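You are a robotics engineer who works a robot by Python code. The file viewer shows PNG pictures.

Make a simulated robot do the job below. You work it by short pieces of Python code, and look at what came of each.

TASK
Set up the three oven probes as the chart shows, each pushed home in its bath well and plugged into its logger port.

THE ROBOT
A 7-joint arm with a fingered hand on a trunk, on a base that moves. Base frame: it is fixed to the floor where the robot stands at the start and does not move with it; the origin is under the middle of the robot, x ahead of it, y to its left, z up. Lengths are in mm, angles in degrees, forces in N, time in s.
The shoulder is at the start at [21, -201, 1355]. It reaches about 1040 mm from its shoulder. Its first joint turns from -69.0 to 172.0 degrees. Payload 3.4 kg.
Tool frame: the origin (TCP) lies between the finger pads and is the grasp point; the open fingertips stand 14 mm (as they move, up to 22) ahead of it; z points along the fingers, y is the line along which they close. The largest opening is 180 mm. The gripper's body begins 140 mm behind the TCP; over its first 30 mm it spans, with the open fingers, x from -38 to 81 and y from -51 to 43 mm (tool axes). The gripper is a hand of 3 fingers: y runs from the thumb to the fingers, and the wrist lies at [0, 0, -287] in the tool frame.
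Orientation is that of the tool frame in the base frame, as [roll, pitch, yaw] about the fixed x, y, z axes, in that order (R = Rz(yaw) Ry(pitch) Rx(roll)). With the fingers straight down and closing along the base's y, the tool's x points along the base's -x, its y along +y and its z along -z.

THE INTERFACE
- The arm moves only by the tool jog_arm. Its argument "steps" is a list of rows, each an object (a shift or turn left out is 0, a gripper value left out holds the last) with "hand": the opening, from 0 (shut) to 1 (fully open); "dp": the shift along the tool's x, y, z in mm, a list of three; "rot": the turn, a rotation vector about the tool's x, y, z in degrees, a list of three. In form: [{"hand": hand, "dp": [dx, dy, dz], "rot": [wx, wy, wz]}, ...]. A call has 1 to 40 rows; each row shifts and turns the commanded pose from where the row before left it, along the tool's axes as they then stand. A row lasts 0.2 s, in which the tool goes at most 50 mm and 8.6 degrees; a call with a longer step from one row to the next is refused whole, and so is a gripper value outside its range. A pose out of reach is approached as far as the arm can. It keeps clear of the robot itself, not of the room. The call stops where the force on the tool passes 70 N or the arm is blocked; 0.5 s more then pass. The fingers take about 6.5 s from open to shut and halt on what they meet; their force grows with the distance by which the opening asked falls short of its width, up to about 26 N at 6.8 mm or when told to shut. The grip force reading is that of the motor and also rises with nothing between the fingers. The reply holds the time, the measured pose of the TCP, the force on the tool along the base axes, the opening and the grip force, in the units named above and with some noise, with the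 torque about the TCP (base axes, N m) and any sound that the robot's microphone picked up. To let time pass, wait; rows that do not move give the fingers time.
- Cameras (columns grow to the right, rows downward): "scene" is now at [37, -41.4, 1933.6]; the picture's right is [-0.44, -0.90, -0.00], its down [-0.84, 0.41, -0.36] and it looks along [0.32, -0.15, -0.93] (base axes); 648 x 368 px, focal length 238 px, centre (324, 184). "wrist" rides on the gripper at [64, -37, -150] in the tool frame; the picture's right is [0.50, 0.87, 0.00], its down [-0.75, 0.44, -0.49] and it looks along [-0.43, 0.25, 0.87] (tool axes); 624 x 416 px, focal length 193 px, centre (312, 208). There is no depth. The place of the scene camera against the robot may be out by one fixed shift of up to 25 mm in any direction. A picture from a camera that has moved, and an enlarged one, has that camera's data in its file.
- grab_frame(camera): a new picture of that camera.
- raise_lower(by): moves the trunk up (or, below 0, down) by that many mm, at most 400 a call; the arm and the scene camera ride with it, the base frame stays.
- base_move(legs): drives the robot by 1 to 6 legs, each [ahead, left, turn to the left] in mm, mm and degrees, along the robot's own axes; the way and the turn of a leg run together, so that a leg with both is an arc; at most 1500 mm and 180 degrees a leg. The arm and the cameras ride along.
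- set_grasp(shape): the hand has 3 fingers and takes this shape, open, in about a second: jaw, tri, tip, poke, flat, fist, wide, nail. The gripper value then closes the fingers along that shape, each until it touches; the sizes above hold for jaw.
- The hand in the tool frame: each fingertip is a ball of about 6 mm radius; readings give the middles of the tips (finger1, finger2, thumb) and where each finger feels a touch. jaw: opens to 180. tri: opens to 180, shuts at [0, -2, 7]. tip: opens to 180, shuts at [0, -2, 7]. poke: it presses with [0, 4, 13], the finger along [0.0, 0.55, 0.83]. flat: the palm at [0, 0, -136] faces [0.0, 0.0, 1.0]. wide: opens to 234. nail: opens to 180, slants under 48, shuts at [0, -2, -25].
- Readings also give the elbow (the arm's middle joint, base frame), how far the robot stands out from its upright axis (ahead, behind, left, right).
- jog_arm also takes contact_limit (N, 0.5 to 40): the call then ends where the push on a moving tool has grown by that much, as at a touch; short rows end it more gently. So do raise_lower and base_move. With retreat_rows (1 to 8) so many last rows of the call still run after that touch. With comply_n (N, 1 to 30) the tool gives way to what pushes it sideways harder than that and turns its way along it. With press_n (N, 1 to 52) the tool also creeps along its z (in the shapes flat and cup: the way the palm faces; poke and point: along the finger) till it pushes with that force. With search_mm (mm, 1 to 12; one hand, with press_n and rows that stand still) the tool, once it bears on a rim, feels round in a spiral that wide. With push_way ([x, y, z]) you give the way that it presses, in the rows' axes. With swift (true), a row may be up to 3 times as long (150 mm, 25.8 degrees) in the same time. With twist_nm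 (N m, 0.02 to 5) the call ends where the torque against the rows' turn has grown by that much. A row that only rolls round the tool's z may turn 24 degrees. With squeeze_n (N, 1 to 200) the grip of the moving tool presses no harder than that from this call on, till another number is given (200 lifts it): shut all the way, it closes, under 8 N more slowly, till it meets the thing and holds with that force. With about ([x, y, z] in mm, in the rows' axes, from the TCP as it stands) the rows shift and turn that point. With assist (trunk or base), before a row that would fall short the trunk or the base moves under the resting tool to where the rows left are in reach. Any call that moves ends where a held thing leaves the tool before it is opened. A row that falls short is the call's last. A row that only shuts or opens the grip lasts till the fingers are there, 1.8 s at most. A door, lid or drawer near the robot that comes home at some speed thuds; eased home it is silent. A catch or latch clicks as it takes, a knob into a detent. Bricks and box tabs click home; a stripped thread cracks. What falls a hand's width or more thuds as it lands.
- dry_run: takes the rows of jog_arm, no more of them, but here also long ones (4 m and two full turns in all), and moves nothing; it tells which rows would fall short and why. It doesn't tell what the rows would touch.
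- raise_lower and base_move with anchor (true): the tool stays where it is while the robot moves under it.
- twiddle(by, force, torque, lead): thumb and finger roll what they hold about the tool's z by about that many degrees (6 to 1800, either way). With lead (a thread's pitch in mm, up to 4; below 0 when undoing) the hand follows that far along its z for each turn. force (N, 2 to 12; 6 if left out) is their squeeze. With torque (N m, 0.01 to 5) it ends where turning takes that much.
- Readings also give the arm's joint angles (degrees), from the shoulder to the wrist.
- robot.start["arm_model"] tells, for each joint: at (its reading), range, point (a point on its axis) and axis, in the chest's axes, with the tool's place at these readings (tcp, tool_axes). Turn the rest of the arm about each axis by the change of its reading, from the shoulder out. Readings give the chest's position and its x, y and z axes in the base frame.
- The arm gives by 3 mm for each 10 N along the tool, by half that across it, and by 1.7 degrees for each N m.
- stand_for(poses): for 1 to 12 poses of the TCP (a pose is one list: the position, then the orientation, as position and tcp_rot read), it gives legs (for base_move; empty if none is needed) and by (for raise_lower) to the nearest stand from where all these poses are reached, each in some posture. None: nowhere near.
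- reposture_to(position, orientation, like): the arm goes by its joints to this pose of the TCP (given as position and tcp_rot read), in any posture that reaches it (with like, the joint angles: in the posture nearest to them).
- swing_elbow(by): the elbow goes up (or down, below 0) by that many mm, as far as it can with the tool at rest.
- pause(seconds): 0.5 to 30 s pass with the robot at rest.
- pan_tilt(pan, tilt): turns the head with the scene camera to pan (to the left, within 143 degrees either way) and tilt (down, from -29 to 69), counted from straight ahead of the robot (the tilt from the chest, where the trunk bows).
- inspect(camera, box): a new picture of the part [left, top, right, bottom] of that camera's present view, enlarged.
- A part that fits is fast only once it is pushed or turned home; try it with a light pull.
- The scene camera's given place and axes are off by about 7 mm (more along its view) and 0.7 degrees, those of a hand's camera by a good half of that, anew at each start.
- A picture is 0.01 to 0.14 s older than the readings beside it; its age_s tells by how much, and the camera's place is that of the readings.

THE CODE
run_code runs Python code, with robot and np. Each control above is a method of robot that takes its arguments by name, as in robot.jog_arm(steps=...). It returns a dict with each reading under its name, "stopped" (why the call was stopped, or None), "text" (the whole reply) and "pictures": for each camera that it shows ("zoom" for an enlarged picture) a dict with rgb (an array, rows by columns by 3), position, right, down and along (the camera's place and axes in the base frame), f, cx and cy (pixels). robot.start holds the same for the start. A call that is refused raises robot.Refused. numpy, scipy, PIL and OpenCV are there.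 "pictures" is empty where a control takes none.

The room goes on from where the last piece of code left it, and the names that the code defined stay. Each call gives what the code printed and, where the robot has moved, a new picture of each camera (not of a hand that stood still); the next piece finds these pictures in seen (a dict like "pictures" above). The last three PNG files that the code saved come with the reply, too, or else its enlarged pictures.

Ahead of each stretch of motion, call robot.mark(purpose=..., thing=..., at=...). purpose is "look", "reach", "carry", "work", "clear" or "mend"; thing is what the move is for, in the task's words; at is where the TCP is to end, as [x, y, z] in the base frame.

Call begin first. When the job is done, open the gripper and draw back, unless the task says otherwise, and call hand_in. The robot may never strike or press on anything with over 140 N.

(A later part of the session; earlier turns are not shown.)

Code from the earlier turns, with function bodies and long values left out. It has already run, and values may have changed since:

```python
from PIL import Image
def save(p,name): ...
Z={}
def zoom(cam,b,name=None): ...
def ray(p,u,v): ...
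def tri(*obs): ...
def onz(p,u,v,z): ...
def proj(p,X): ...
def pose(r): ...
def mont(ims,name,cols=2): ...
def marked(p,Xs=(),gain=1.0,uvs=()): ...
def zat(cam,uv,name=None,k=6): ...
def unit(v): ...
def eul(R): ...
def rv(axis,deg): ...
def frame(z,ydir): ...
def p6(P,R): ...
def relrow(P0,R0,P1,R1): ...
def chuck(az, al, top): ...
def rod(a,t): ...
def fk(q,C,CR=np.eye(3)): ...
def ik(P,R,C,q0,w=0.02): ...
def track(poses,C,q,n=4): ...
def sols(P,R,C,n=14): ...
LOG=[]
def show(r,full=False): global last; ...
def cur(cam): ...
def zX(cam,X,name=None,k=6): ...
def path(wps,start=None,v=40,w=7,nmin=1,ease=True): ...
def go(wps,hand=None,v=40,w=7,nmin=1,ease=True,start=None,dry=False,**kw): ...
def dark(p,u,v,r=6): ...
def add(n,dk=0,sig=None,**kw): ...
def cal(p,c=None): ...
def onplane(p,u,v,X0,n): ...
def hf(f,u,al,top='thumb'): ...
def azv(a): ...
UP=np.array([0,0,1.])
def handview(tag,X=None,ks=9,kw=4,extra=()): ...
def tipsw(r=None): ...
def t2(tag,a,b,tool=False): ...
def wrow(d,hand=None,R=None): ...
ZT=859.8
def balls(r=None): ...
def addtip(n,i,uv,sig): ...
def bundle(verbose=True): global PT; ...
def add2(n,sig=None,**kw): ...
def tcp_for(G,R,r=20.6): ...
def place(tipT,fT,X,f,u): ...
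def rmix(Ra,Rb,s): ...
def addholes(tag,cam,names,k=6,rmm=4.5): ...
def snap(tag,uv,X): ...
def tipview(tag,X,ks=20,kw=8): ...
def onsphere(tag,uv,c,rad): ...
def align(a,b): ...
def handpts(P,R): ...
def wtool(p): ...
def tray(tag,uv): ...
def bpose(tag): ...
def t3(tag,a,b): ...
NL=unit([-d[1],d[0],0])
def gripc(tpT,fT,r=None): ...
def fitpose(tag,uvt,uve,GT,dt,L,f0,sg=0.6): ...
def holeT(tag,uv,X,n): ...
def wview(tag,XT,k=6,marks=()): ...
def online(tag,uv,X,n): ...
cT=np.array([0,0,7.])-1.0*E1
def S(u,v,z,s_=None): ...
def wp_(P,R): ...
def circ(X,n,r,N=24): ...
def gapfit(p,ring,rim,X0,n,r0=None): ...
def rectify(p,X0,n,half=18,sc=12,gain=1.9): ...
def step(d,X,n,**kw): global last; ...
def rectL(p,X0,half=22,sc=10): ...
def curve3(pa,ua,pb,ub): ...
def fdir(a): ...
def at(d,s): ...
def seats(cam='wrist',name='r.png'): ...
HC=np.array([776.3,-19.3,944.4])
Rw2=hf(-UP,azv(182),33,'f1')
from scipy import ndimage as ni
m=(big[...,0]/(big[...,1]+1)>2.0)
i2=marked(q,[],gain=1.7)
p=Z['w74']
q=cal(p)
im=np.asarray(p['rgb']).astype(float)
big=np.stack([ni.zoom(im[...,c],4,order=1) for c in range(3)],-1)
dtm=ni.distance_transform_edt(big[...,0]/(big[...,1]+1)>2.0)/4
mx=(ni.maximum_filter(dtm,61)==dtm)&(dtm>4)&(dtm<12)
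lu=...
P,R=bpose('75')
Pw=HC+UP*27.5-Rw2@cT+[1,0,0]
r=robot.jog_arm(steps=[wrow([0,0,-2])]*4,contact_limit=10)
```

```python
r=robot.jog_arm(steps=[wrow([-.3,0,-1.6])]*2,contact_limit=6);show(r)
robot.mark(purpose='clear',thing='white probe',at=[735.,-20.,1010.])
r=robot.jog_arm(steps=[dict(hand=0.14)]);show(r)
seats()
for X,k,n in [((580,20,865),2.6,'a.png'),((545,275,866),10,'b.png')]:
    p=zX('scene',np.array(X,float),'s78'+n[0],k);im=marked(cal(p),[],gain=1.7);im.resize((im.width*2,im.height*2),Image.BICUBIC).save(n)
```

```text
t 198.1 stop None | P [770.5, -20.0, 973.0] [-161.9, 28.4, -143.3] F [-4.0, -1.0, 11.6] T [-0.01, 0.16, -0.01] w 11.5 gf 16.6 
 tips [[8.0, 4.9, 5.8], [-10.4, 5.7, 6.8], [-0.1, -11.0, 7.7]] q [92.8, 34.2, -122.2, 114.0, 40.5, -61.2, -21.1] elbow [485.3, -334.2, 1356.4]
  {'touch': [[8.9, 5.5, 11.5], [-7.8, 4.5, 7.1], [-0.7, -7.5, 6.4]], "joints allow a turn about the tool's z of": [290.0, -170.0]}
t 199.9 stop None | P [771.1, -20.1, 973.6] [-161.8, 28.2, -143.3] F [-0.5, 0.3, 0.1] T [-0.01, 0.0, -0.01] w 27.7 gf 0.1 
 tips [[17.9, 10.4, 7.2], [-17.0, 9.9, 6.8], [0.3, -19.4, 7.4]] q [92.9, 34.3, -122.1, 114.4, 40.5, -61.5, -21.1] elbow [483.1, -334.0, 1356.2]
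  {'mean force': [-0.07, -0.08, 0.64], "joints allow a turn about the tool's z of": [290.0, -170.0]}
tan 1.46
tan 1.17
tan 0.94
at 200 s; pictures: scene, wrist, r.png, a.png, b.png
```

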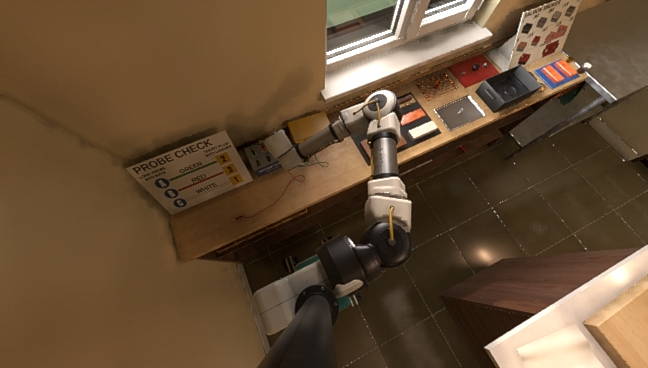

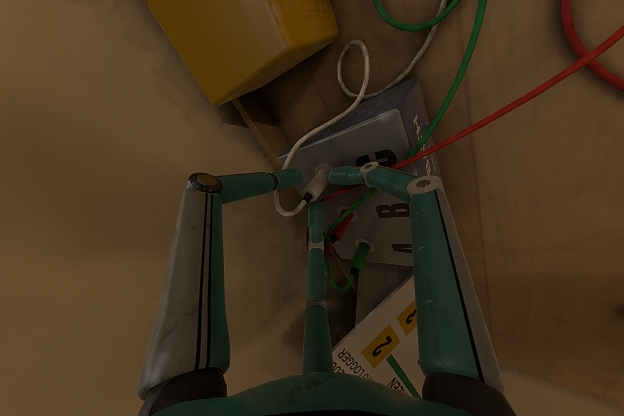

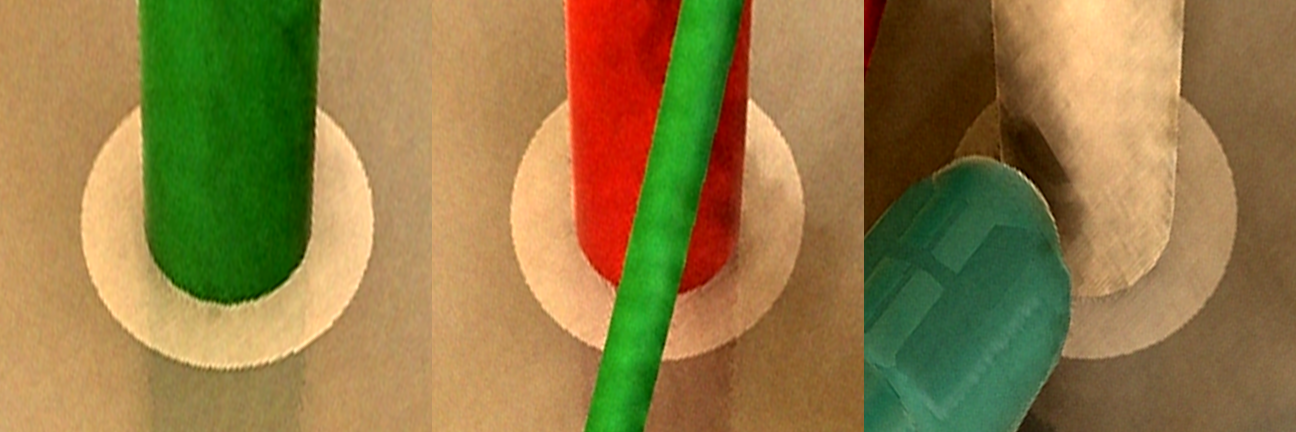

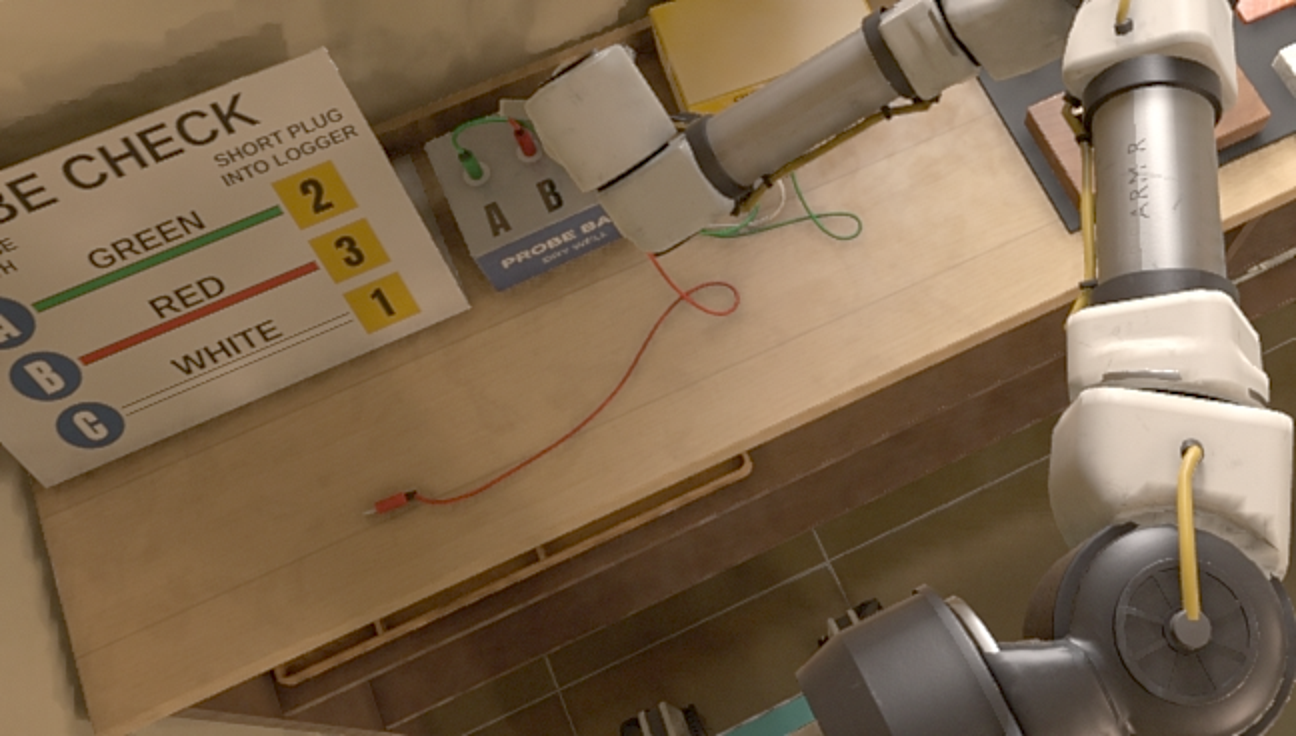

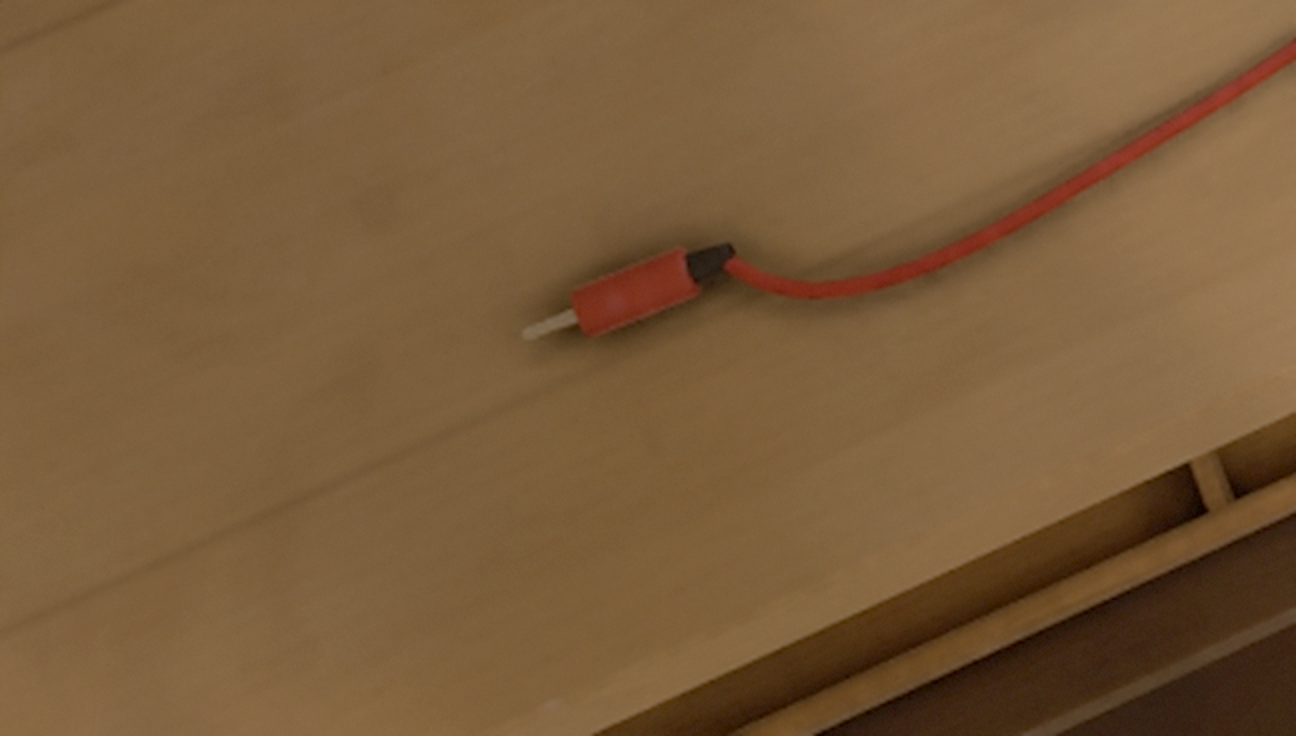

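```python
s=cal(Z['s78b'])
tp=S(522,336,866.2);F0=S(581,313,866.2);ex=S(732,254,866.2);fw=unit(tp-ex);print(tp,F0,ex,np.linalg.norm(tp-ex),np.degrees(np.arctan2(fw[1],fw[0])))
AL=36;Rw=hf(fw,UP,AL,'f1');Gw=F0-18*fw;Gw[2]=ZT+7.4;Pg=tcp_for(Gw,Rw,17);print(Pg,handpts(Pg,Rw))
P,R=pose(last)
wps=[(P+[-12,0,10],R),(P+[-40,2,34],R),(np.array([640,90,1005.]),rmix(R,Rw,.4)),(Pg+[15,-35,60],rmix(R,Rw,.9)),(Pg+[0,0,17],Rw)]
for p,r_ in wps[2:4]: print(handpts(p,r_))
go(wps,v=32,w=7,dry=True)
```

```text
[548.6 296.1 866.2] [547.8 282.2 866.2] [545.9 246.5 866.2] 49.63269827811561 86.87739430990213
[546.8 263.4 878.3] {'f1pip': [546.0, 240.0, 969.0], 'f1dip': [547.0, 272.0, 929.0], 'f2pip': [595.0, 185.0, 896.0], 'f2dip': [585.0, 229.0, 873.0], 'thpip': [491.0, 190.0, 896.0], 'thdip': [505.0, 234.0, 873.0], 'cam': [477.0, 159.0, 1002.0], 'palm': [540.0, 142.0, 966.0], 'wrist': [534.0, 32.0, 1047.0]}
{'f1pip': [578.0, 105.0, 1073.0], 'f1dip': [598.0, 110.0, 1027.0], 'f2pip': [680.0, 94.0, 1090.0], 'f2dip': [676.0, 102.0, 1040.0], 'thpip': [624.0, 13.0, 1056.0], 'thdip': [633.0, 40.0, 1014.0], 'cam': [546.0, 18.0, 1136.0], 'palm': [613.0, 49.0, 1147.0], 'wrist': [588.0, 12.0, 1276.0]}
{'f1pip': [552.0, 216.0, 1031.0], 'f1dip': [555.0, 242.0, 987.0], 'f2pip': [616.0, 160.0, 971.0], 'f2dip': [604.0, 199.0, 942.0], 'thpip': [513.0, 151.0, 959.0], 'thdip': [525.0, 193.0, 933.0], 'cam': [490.0, 130.0, 1066.0], 'palm': [559.0, 118.0, 1040.0], 'wrist': [557.0, 17.0, 1133.0]}
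22 every row is in reach
fingertips at the last pose, as now bent (base frame): [[547.0, 281.0, 900.0], [564.0, 262.0, 876.0], [529.0, 264.0, 875.0]]
at 200 s; pictures: scene, wrist
```

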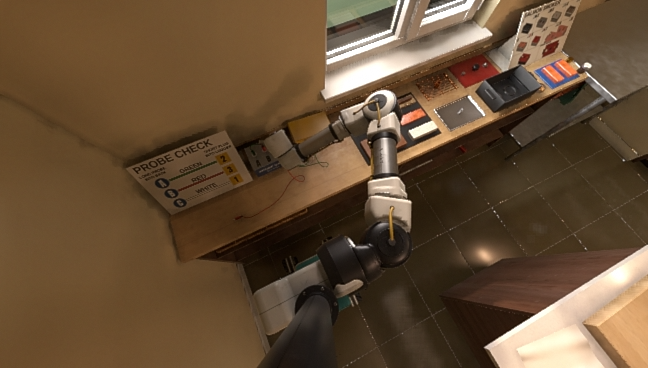

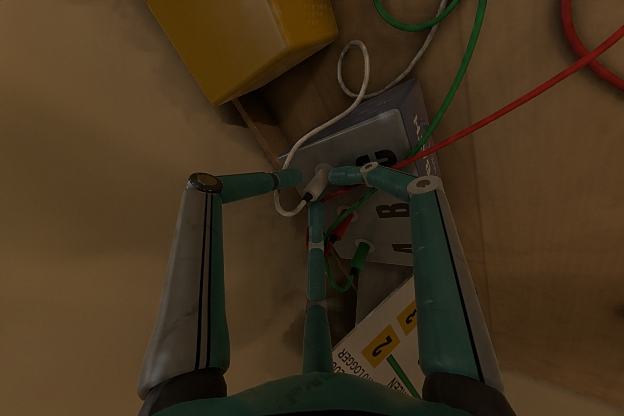

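```python
robot.mark(purpose='reach',thing='red plug',at=[float(x) for x in Pg])
rows=path(wps[:2],start=(P,R),v=13,ease=False)
r2=path(wps[2:],start=wps[1],v=30,w=7,ease=True);r2[6]['hand']=0.125
r=robot.jog_arm(steps=rows+r2);show(r)
handview('79',Gw,ks=9,kw=4,extra=[tp,F0,ex])
```

```text
t 205.4 stop None | P [545.8, 262.7, 888.0] [145.5, -44.6, 131.5] F [0.4, -0.5, 0.8] T [0.0, 0.03, 0.0] w 22.8 gf 0.1 
 tips [[14.9, 8.9, 7.9], [-15.6, 9.5, 7.6], [-0.3, -17.3, 6.5]] q [49.2, 30.2, -92.4, 111.9, 51.2, -29.1, 56.3] elbow [413.0, -308.1, 1129.9]
  {"joints allow a turn about the tool's z of": [160.0, -360.0]}
at 205 s; pictures: scene, wrist, m1.png, m2.png
```

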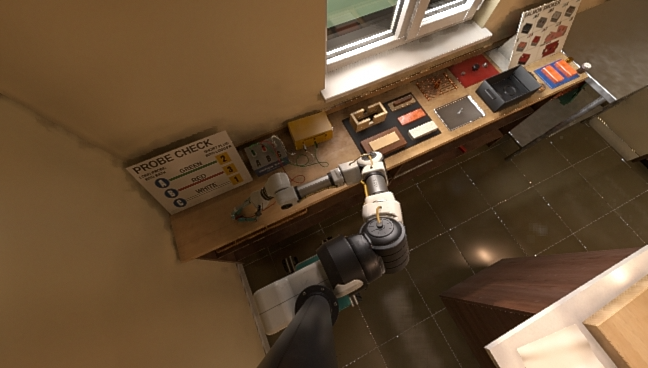

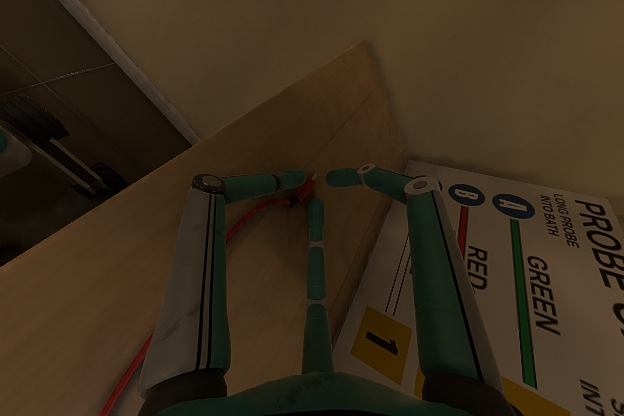

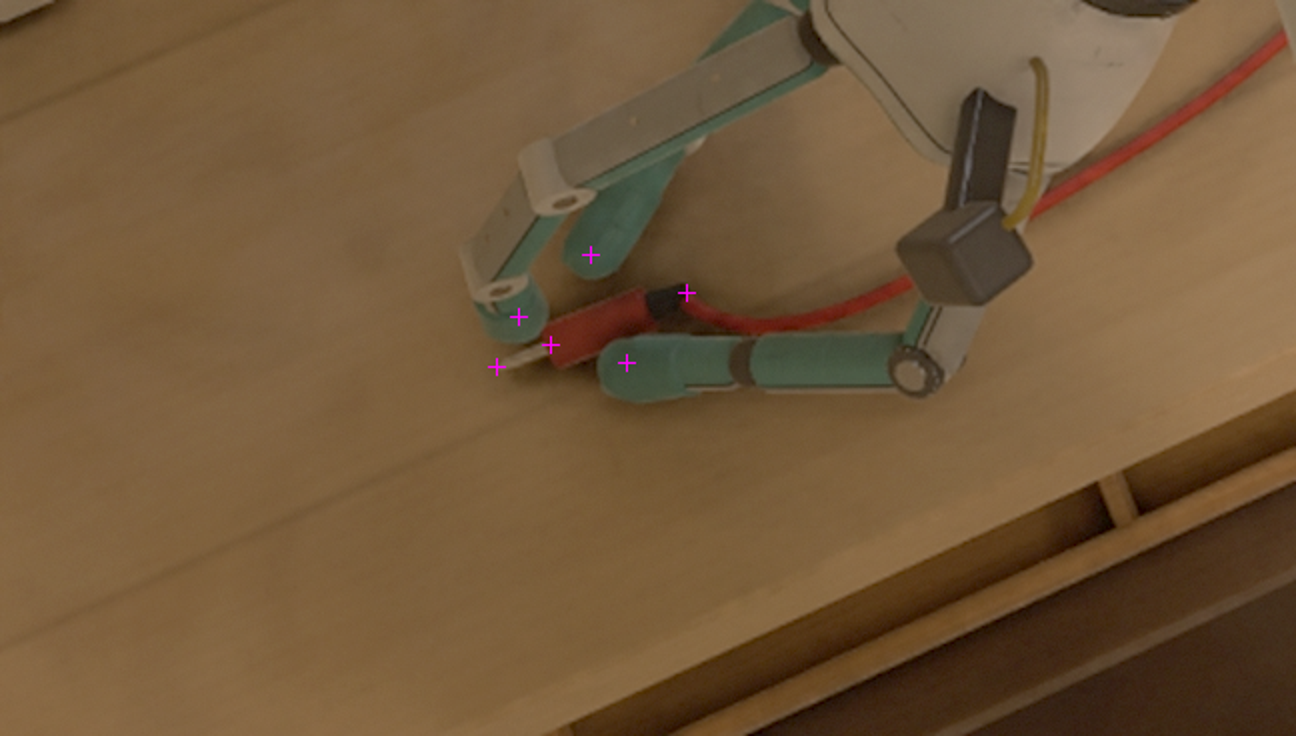

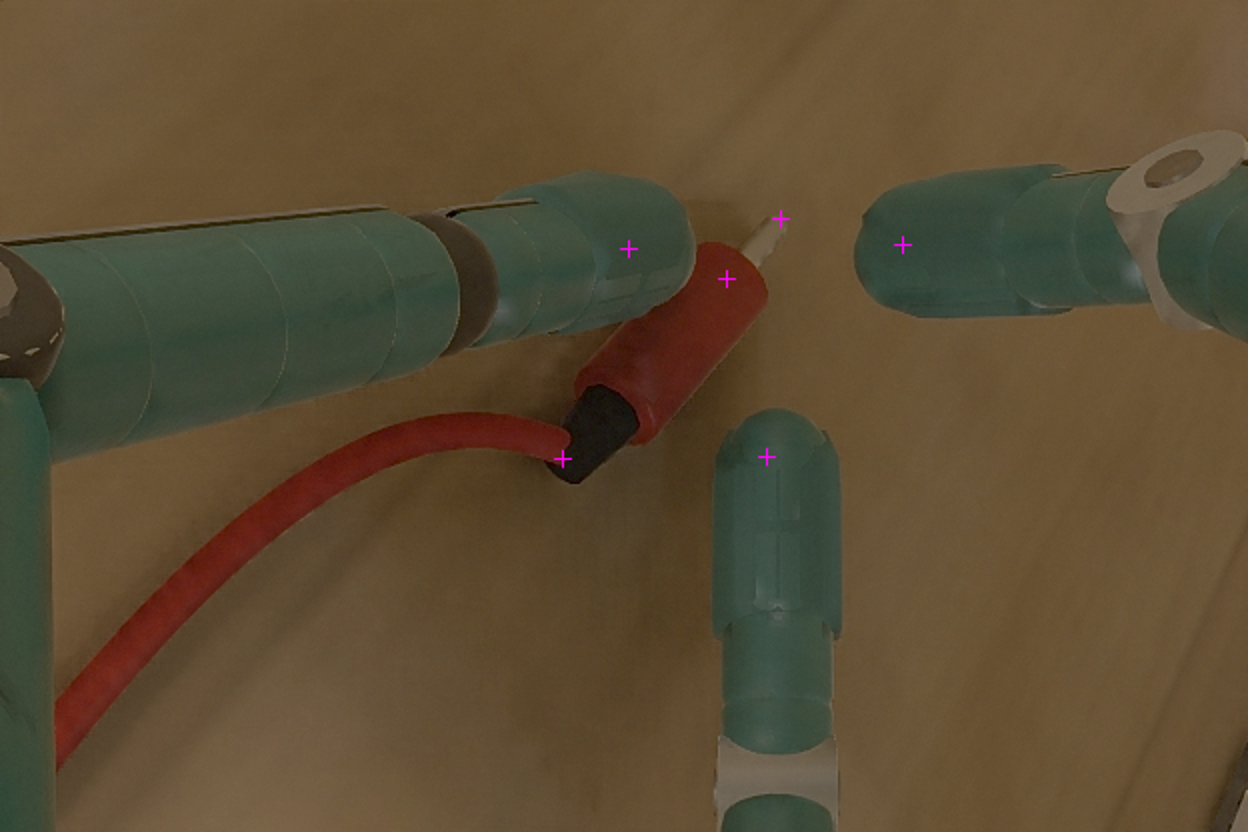

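```python
P,R=bpose('79')
go([(Pg+[0,0,-4],Rw)],start=(P,R),v=4,contact_limit=8,ease=False);print(tipsw())
if max(tipsw()[1][2],tipsw()[2][2])<870.5:
    r=robot.jog_arm(steps=[wrow([0,0,-1.5]),wrow([0,0,-1.2],0.09),wrow([0,0,-.6],0.07),dict(hand=0.04),{}],squeeze_n=3.5);show(r);print(tipsw())
handview('80',Gw,ks=9,kw=4)
```

```text
t 207.2 stop stopped in row 4: the force on the tool changed by as much as was asked; the commanded pose now lies on the row's line, as far along as the tool got | P [547.8, 262.8, 878.3] [145.4, -44.6, 131.6] F [0.6, 0.6, 2.7] T [0.04, 0.04, -0.02] w 21.9 gf 0.0 
 tips [[14.9, 8.9, 7.9], [-15.8, 8.8, 7.5], [0.0, -17.0, 7.5]] q [49.0, 29.6, -93.3, 110.2, 51.4, -27.6, 55.6] elbow [412.3, -302.5, 1128.4]
  {'touch': [None, [-17.7, 6.3, 14.0], [-3.9, -17.3, 13.4]], "joints allow a turn about the tool's z of": [170.0, -360.0], 'stopped in row 4': "the force on the tool changed by as much as was asked; the commanded pose now lies on the row's line, as far along as the tool got"}
[array([548.9, 279.3, 887.7]), array([563.3, 262.6, 866.4]), array([533.1, 264.6, 867. ])]
t 208.5 stop None | P [546.5, 262.9, 875.8] [145.3, -44.7, 131.7] F [-2.4, 0.1, 3.6] T [0.04, 0.08, 0.0] w 14.4 gf 3.4 
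 tips [[6.2, 4.2, 4.5], [-8.6, 7.0, 6.0], [0.4, -10.8, 6.1]] q [48.8, 29.6, -93.4, 109.9, 51.6, -27.2, 55.1] elbow [412.8, -301.0, 1122.7]
  {'mean force': [-1.68, 0.4, 4.26], 'touch': [None, [-8.4, 2.7, 7.3], [-3.0, -9.7, 10.0]], "joints allow a turn about the tool's z of": [170.0, -360.0]}
[array([547.4, 270.9, 879.2]), array([557. , 264.9, 869.1]), array([537.1, 265.4, 868.1])]
at 209 s; pictures: scene, wrist, m1.png, m2.png
```

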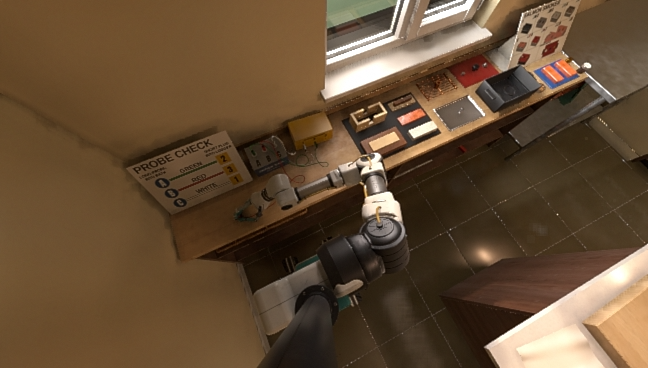

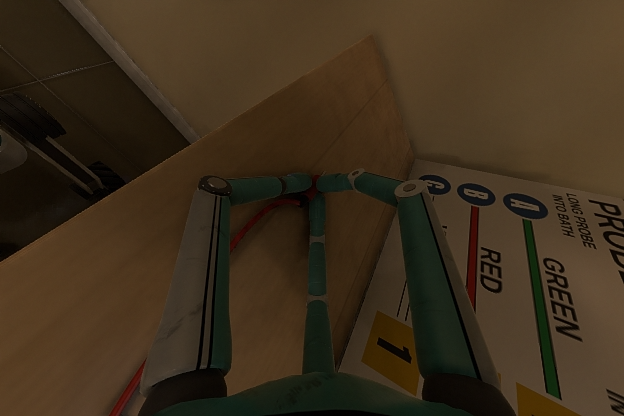

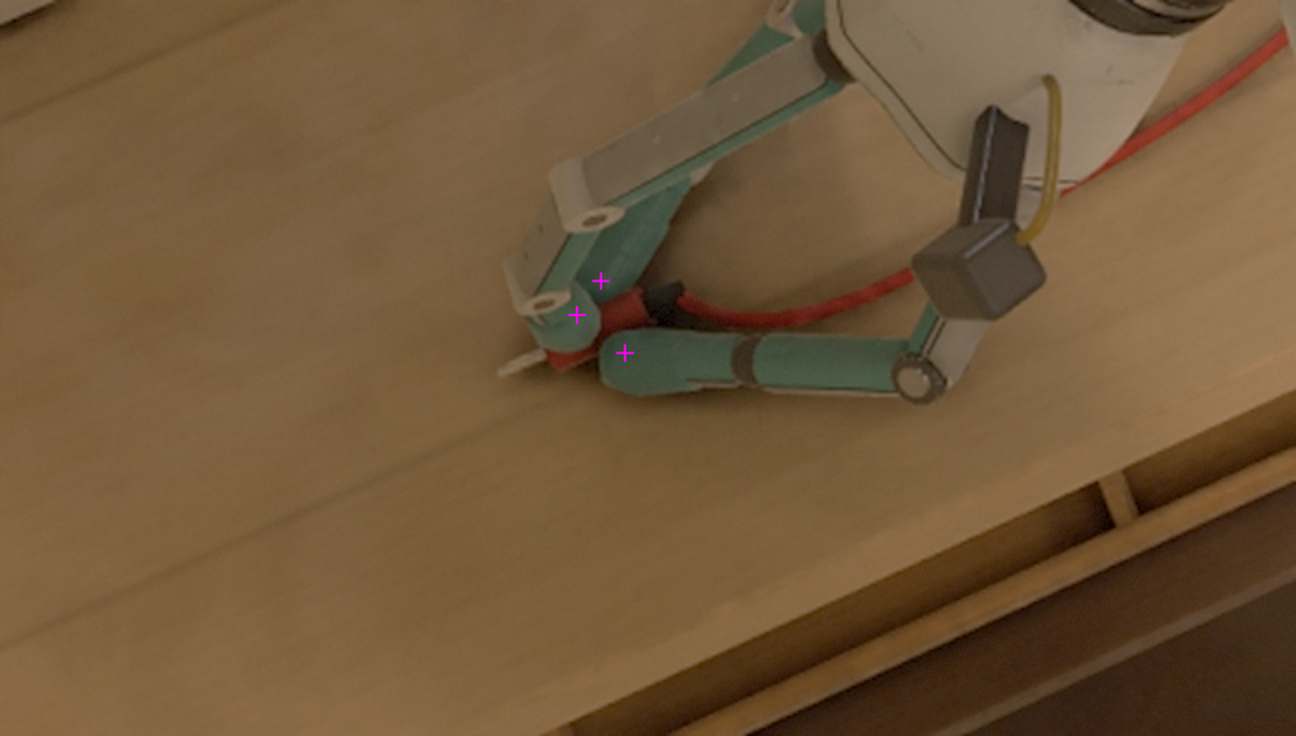

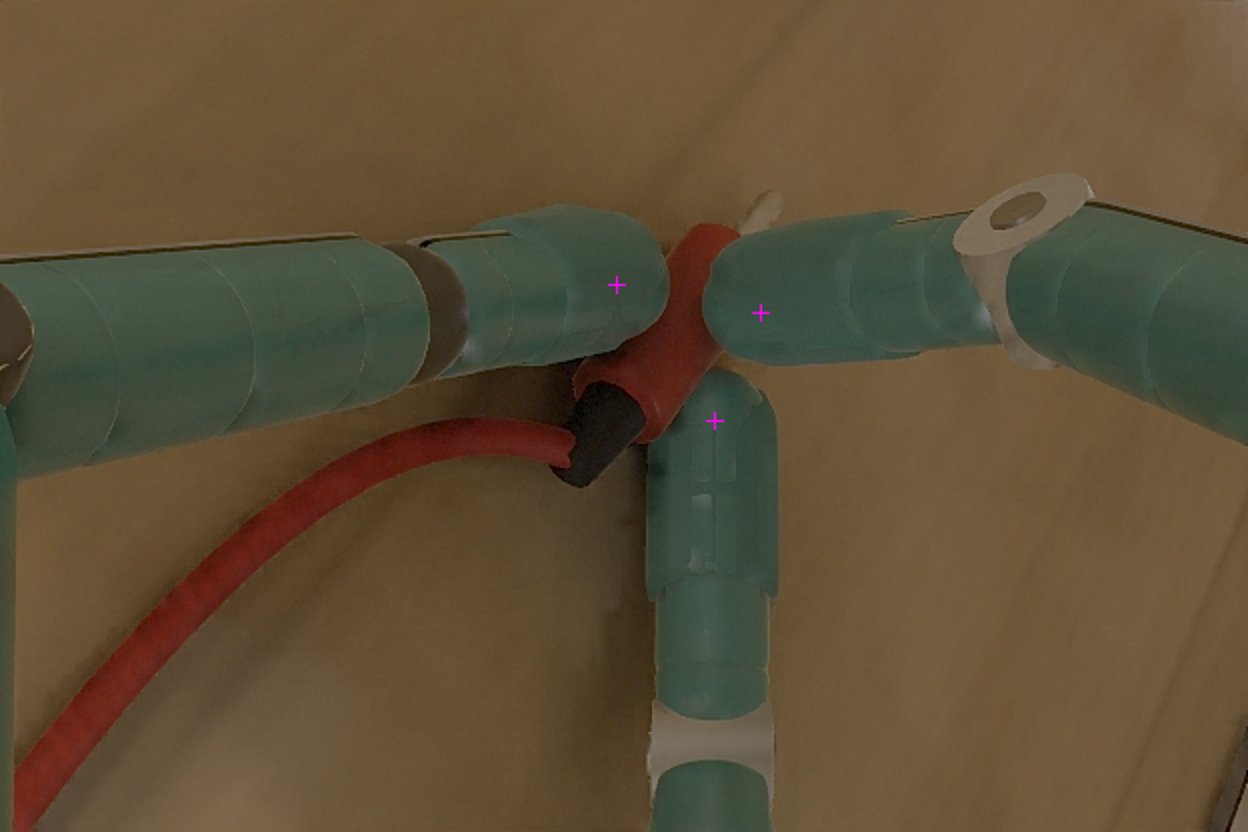

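```python
for i,r_ in enumerate(LOG):
    p=r_['position']
    if p[2]<915 and p[0]<640 and r_['clock']>64 and r_['grip_force']>1.5:
        P_,R_=pose(r_);print(r_['clock'],p,r_['contact_force'][2],r_['grip_width'],r_['grip_force'],[round((P_+R_@np.array(t))[2],1) for t in r_['fingertips']],r_['fingertips'],r_.get('touch'))
```

```text
71.5 [635.8, 238.1, 875.1] 5.8 16.6 3.6 [np.float64(879.3), np.float64(867.6), np.float64(867.6)] [[6.8, 4.3, 4.2], [-9.9, 7.3, 6.0], [-0.3, -11.0, 4.9]] [None, [-8.6, 4.0, 5.5], [-2.6, -10.4, 11.0]]
73.3 [631.7, 234.6, 903.4] -0.2 16.0 3.0 [np.float64(907.5), np.float64(894.4), np.float64(895.1)] [[6.8, 4.3, 4.2], [-11.2, 5.7, 5.9], [0.3, -12.4, 5.9]] [None, [-8.6, 1.8, 6.7], [-3.1, -8.1, 6.8]]
99.1 [482.4, 126.1, 875.7] 7.7 13.4 3.6 [np.float64(878.8), np.float64(868.0), np.float64(866.6)] [[7.6, 4.1, 6.3], [-10.0, 9.0, 7.3], [0.3, -12.4, 7.2]] [[4.0, 2.1, 9.3], [-8.0, 5.3, 7.0], [-3.7, -11.2, 10.9]]
100.8 [492.7, 126.5, 907.0] -0.3 13.0 2.5 [np.float64(910.1), np.float64(899.1), np.float64(897.9)] [[7.6, 4.1, 6.3], [-10.0, 7.7, 6.7], [0.3, -12.4, 7.2]] [[2.9, 1.2, 9.4], [-7.8, 4.0, 7.7], [-1.8, -7.4, 6.7]]
138.4 [522.0, 140.4, 876.2] 4.9 13.0 3.2 [np.float64(878.4), np.float64(870.3), np.float64(867.7)] [[6.2, 3.0, 6.0], [-8.1, 8.6, 6.5], [0.5, -12.7, 6.4]] [[0.8, 0.8, 9.6], [-7.3, 2.8, 7.5], [-3.3, -11.5, 12.2]]
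140.8 [520.9, 140.4, 893.5] -0.2 10.9 3.1 [np.float64(896.0), np.float64(886.1), np.float64(885.0)] [[5.6, 3.0, 4.8], [-8.4, 7.3, 7.7], [0.4, -11.6, 7.0]] [None, [-7.8, 3.0, 7.5], [-2.5, -7.9, 7.2]]
167.6 [508.8, 245.4, 875.2] 5.6 14.9 3.6 [np.float64(879.2), np.float64(867.5), np.float64(867.0)] [[8.1, 3.8, 5.2], [-9.8, 8.9, 7.4], [-0.1, -12.2, 5.4]] [[3.8, 1.9, 8.5], [-7.9, 5.3, 6.5], [-2.9, -10.6, 10.5]]
169.4 [513.9, 242.0, 907.5] 0.3 14.4 2.8 [np.float64(911.1), np.float64(900.5), np.float64(898.7)] [[7.1, 4.2, 4.9], [-9.1, 8.8, 6.9], [0.3, -12.6, 6.6]] [[3.1, 2.0, 7.7], [-8.7, 3.9, 6.6], [-1.2, -8.7, 6.7]]
208.5 [546.5, 262.9, 875.8] 3.6 14.4 3.4 [np.float64(879.2), np.float64(869.1), np.float64(868.1)] [[6.2, 4.2, 4.5], [-8.6, 7.0, 6.0], [0.4, -10.8, 6.1]] [None, [-8.4, 2.7, 7.3], [-3.0, -9.7, 10.0]]
at 209 s; pictures: none, as the robot has not moved
```

```python
H3=PT['p3']+[-.5,-.6,.4]
robot.mark(purpose='carry',thing='red plug',at=[float(x) for x in H3-45*NL+[0,0,9]])
P,R=pose(last)
go([(P+[0,0,12],R),(P+[2,-6,30],R)],v=7);handview('81')
p=zX('scene',np.array([650,-170,880.]),'s81a',4);im=marked(cal(p),[H3],gain=1.5);im.resize((im.width*2,im.height*2),Image.BICUBIC).save('a.png')
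```

```text
t 210.8 stop None | P [549.8, 258.3, 903.9] [145.4, -44.6, 131.6] F [0.2, 0.4, 0.1] T [-0.01, 0.0, 0.02] w 13.9 gf 3.0 
 tips [[6.2, 4.2, 4.5], [-10.4, 5.8, 7.4], [0.5, -12.3, 5.9]] q [50.6, 31.2, -92.1, 113.6, 52.2, -29.8, 56.7] elbow [416.2, -312.9, 1136.2]
  {'touch': [None, [-7.9, 2.2, 6.8], [-2.9, -9.1, 7.5]], "joints allow a turn about the tool's z of": [160.0, -360.0]}
at 211 s; pictures: scene, wrist, m1.png, m2.png, a.png
```

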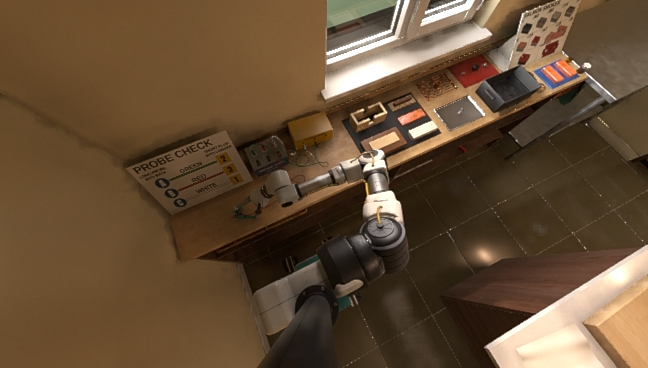

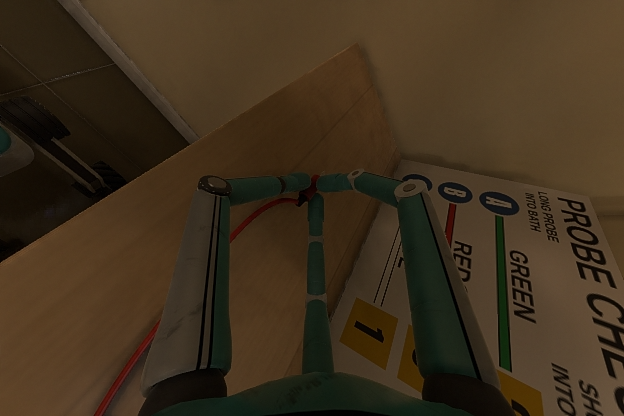

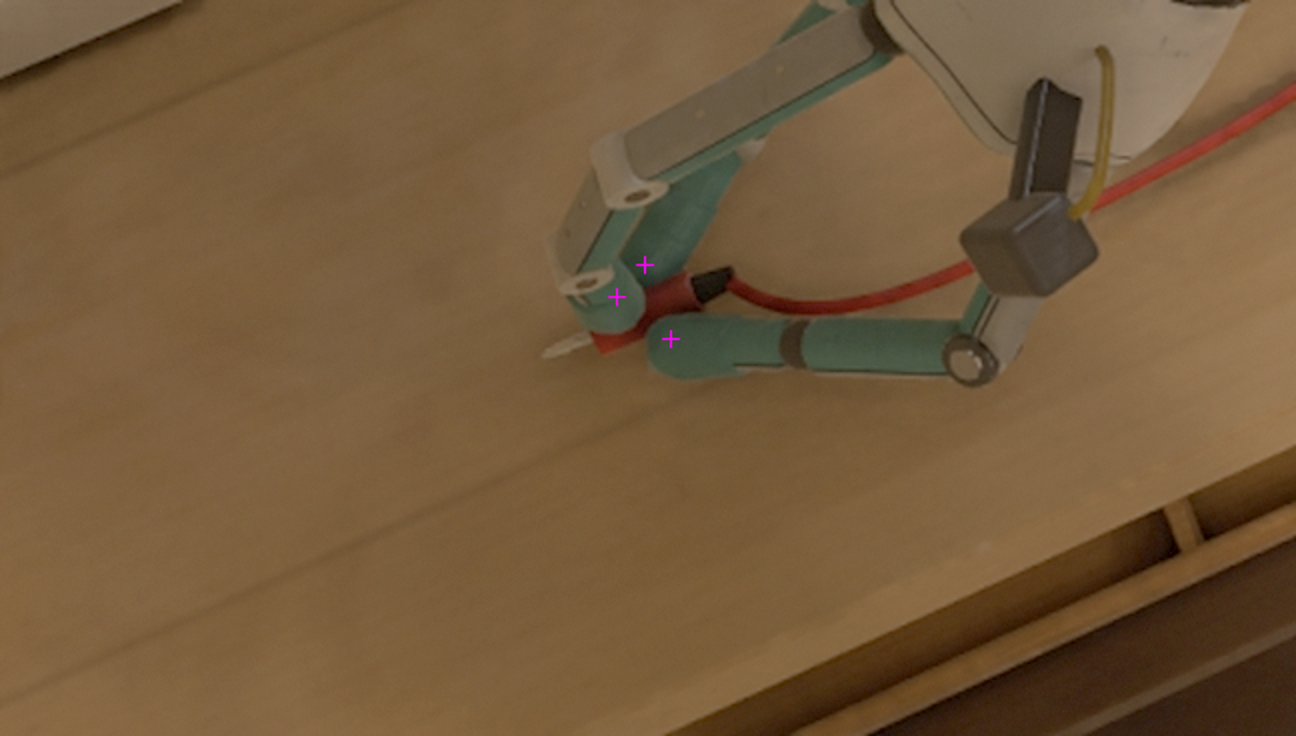

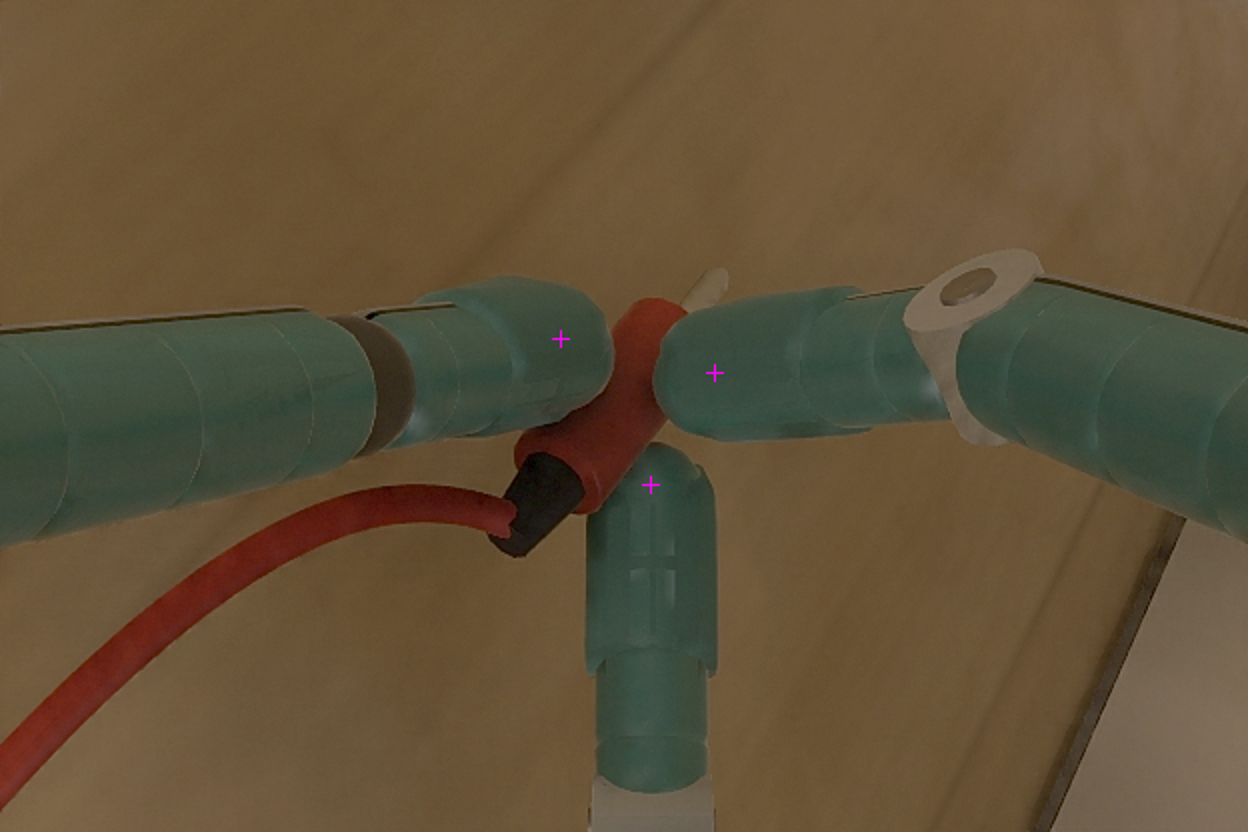

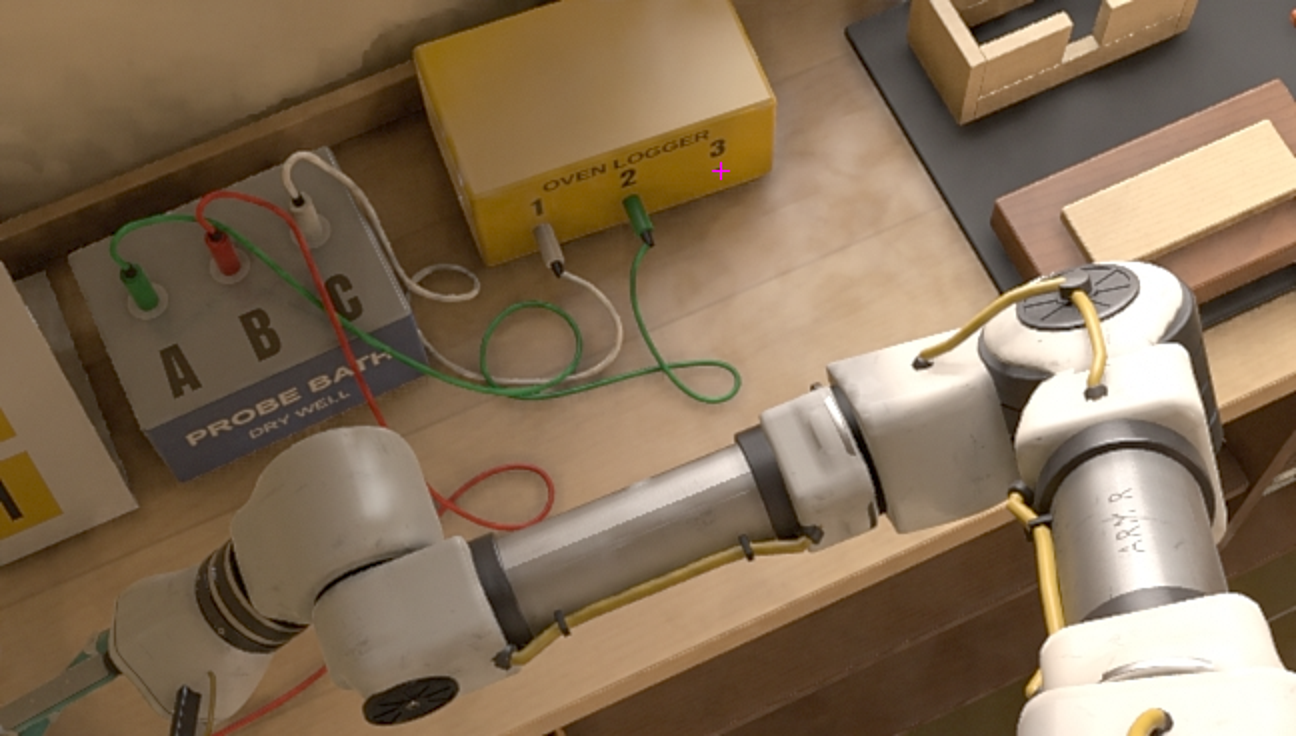

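```python
tpT=t3('81',(542,355),(724,269));exT=t3('81',(731,278),(506,535))
fT=unit(tpT-exT);GT=gripc(tpT,fT);dt=np.linalg.norm(tpT-GT);print(np.linalg.norm(tpT-exT),fT,GT,dt,np.degrees(np.arccos(fT[2])))
Pc,Rc=place(tpT,fT,H3-13*NL,NL,UP);print(Pc,handpts(Pc,Rc))
P,R=pose(last)
wps=[(np.array([588,175,980.]),rmix(R,Rc,.15)),(np.array([612,20,1005.]),rmix(R,Rc,.48)),(np.array([622,-150,975.]),rmix(R,Rc,.82)),(np.array([655,-255,925.]),Rc),(Pc,Rc)]
go(wps,v=25,w=6,dry=True)
```

```text
tool [10.9  4.9 31.8] world [550.4 290.6 894.5] [0.5, 0.5]
tool [-16.7  -8.1  -6. ] world [550.5 242.1 892. ] [0.9, 0.9]
48.57442356858308 [0.6 0.3 0.8] [-6.5 -3.3  7.9] 30.65837649573455 38.881179557984154
[ 693.1 -267.9  900.8] {'f1pip': [675.0, -262.0, 993.0], 'f1dip': [704.0, -267.0, 951.0], 'f2pip': [612.0, -308.0, 924.0], 'f2dip': [656.0, -303.0, 899.0], 'thpip': [626.0, -205.0, 920.0], 'thdip': [667.0, -224.0, 896.0], 'cam': [602.0, -185.0, 1027.0], 'palm': [578.0, -248.0, 994.0], 'wrist': [472.0, -229.0, 1080.0]}
27 every row is in reach
fingertips at the last pose, as now bent (base frame): [[699.0, -271.0, 906.0], [691.0, -280.0, 895.0], [693.0, -259.0, 895.0]]
at 211 s; pictures: scene, wrist
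```

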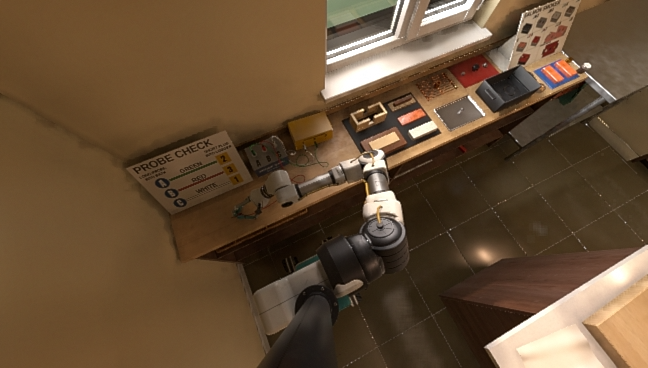

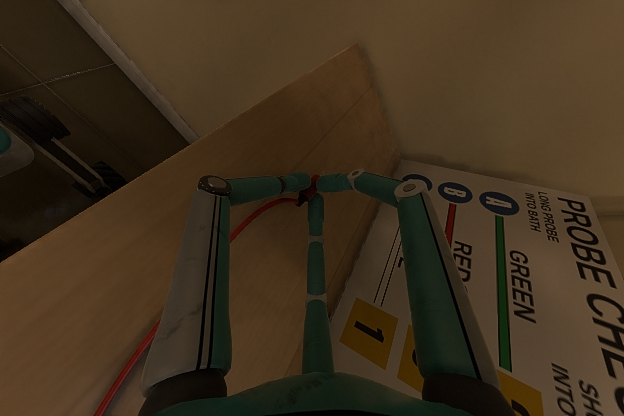

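```python
robot.mark(purpose='carry',thing='red plug',at=[float(x) for x in Pc])
go(wps,v=25,w=6)
P,R=pose(last);handview('82',P+R@(GT+12*fT),ks=7,kw=5,extra=[H3,P+R@tpT,P+R@exT])
```

```text
t 217.2 stop None | P [691.5, -269.8, 902.9] [145.0, -41.0, 36.6] F [-0.8, -0.5, -0.4] T [0.01, 0.01, -0.02] w 12.4 gf 3.1 
 tips [[6.2, 4.2, 4.5], [-10.4, 5.8, 7.4], [-0.9, -12.8, 7.4]] q [9.6, 60.5, -52.3, 118.7, -11.9, -58.9, 142.5] elbow [206.4, -464.6, 1152.0]
  {'touch': [None, [-8.3, -0.1, 7.4], [-3.1, -9.0, 6.1]], "joints allow a turn about the tool's z of": [120.0, -350.0]}
at 217 s; pictures: scene, wrist, m1.png, m2.png
```

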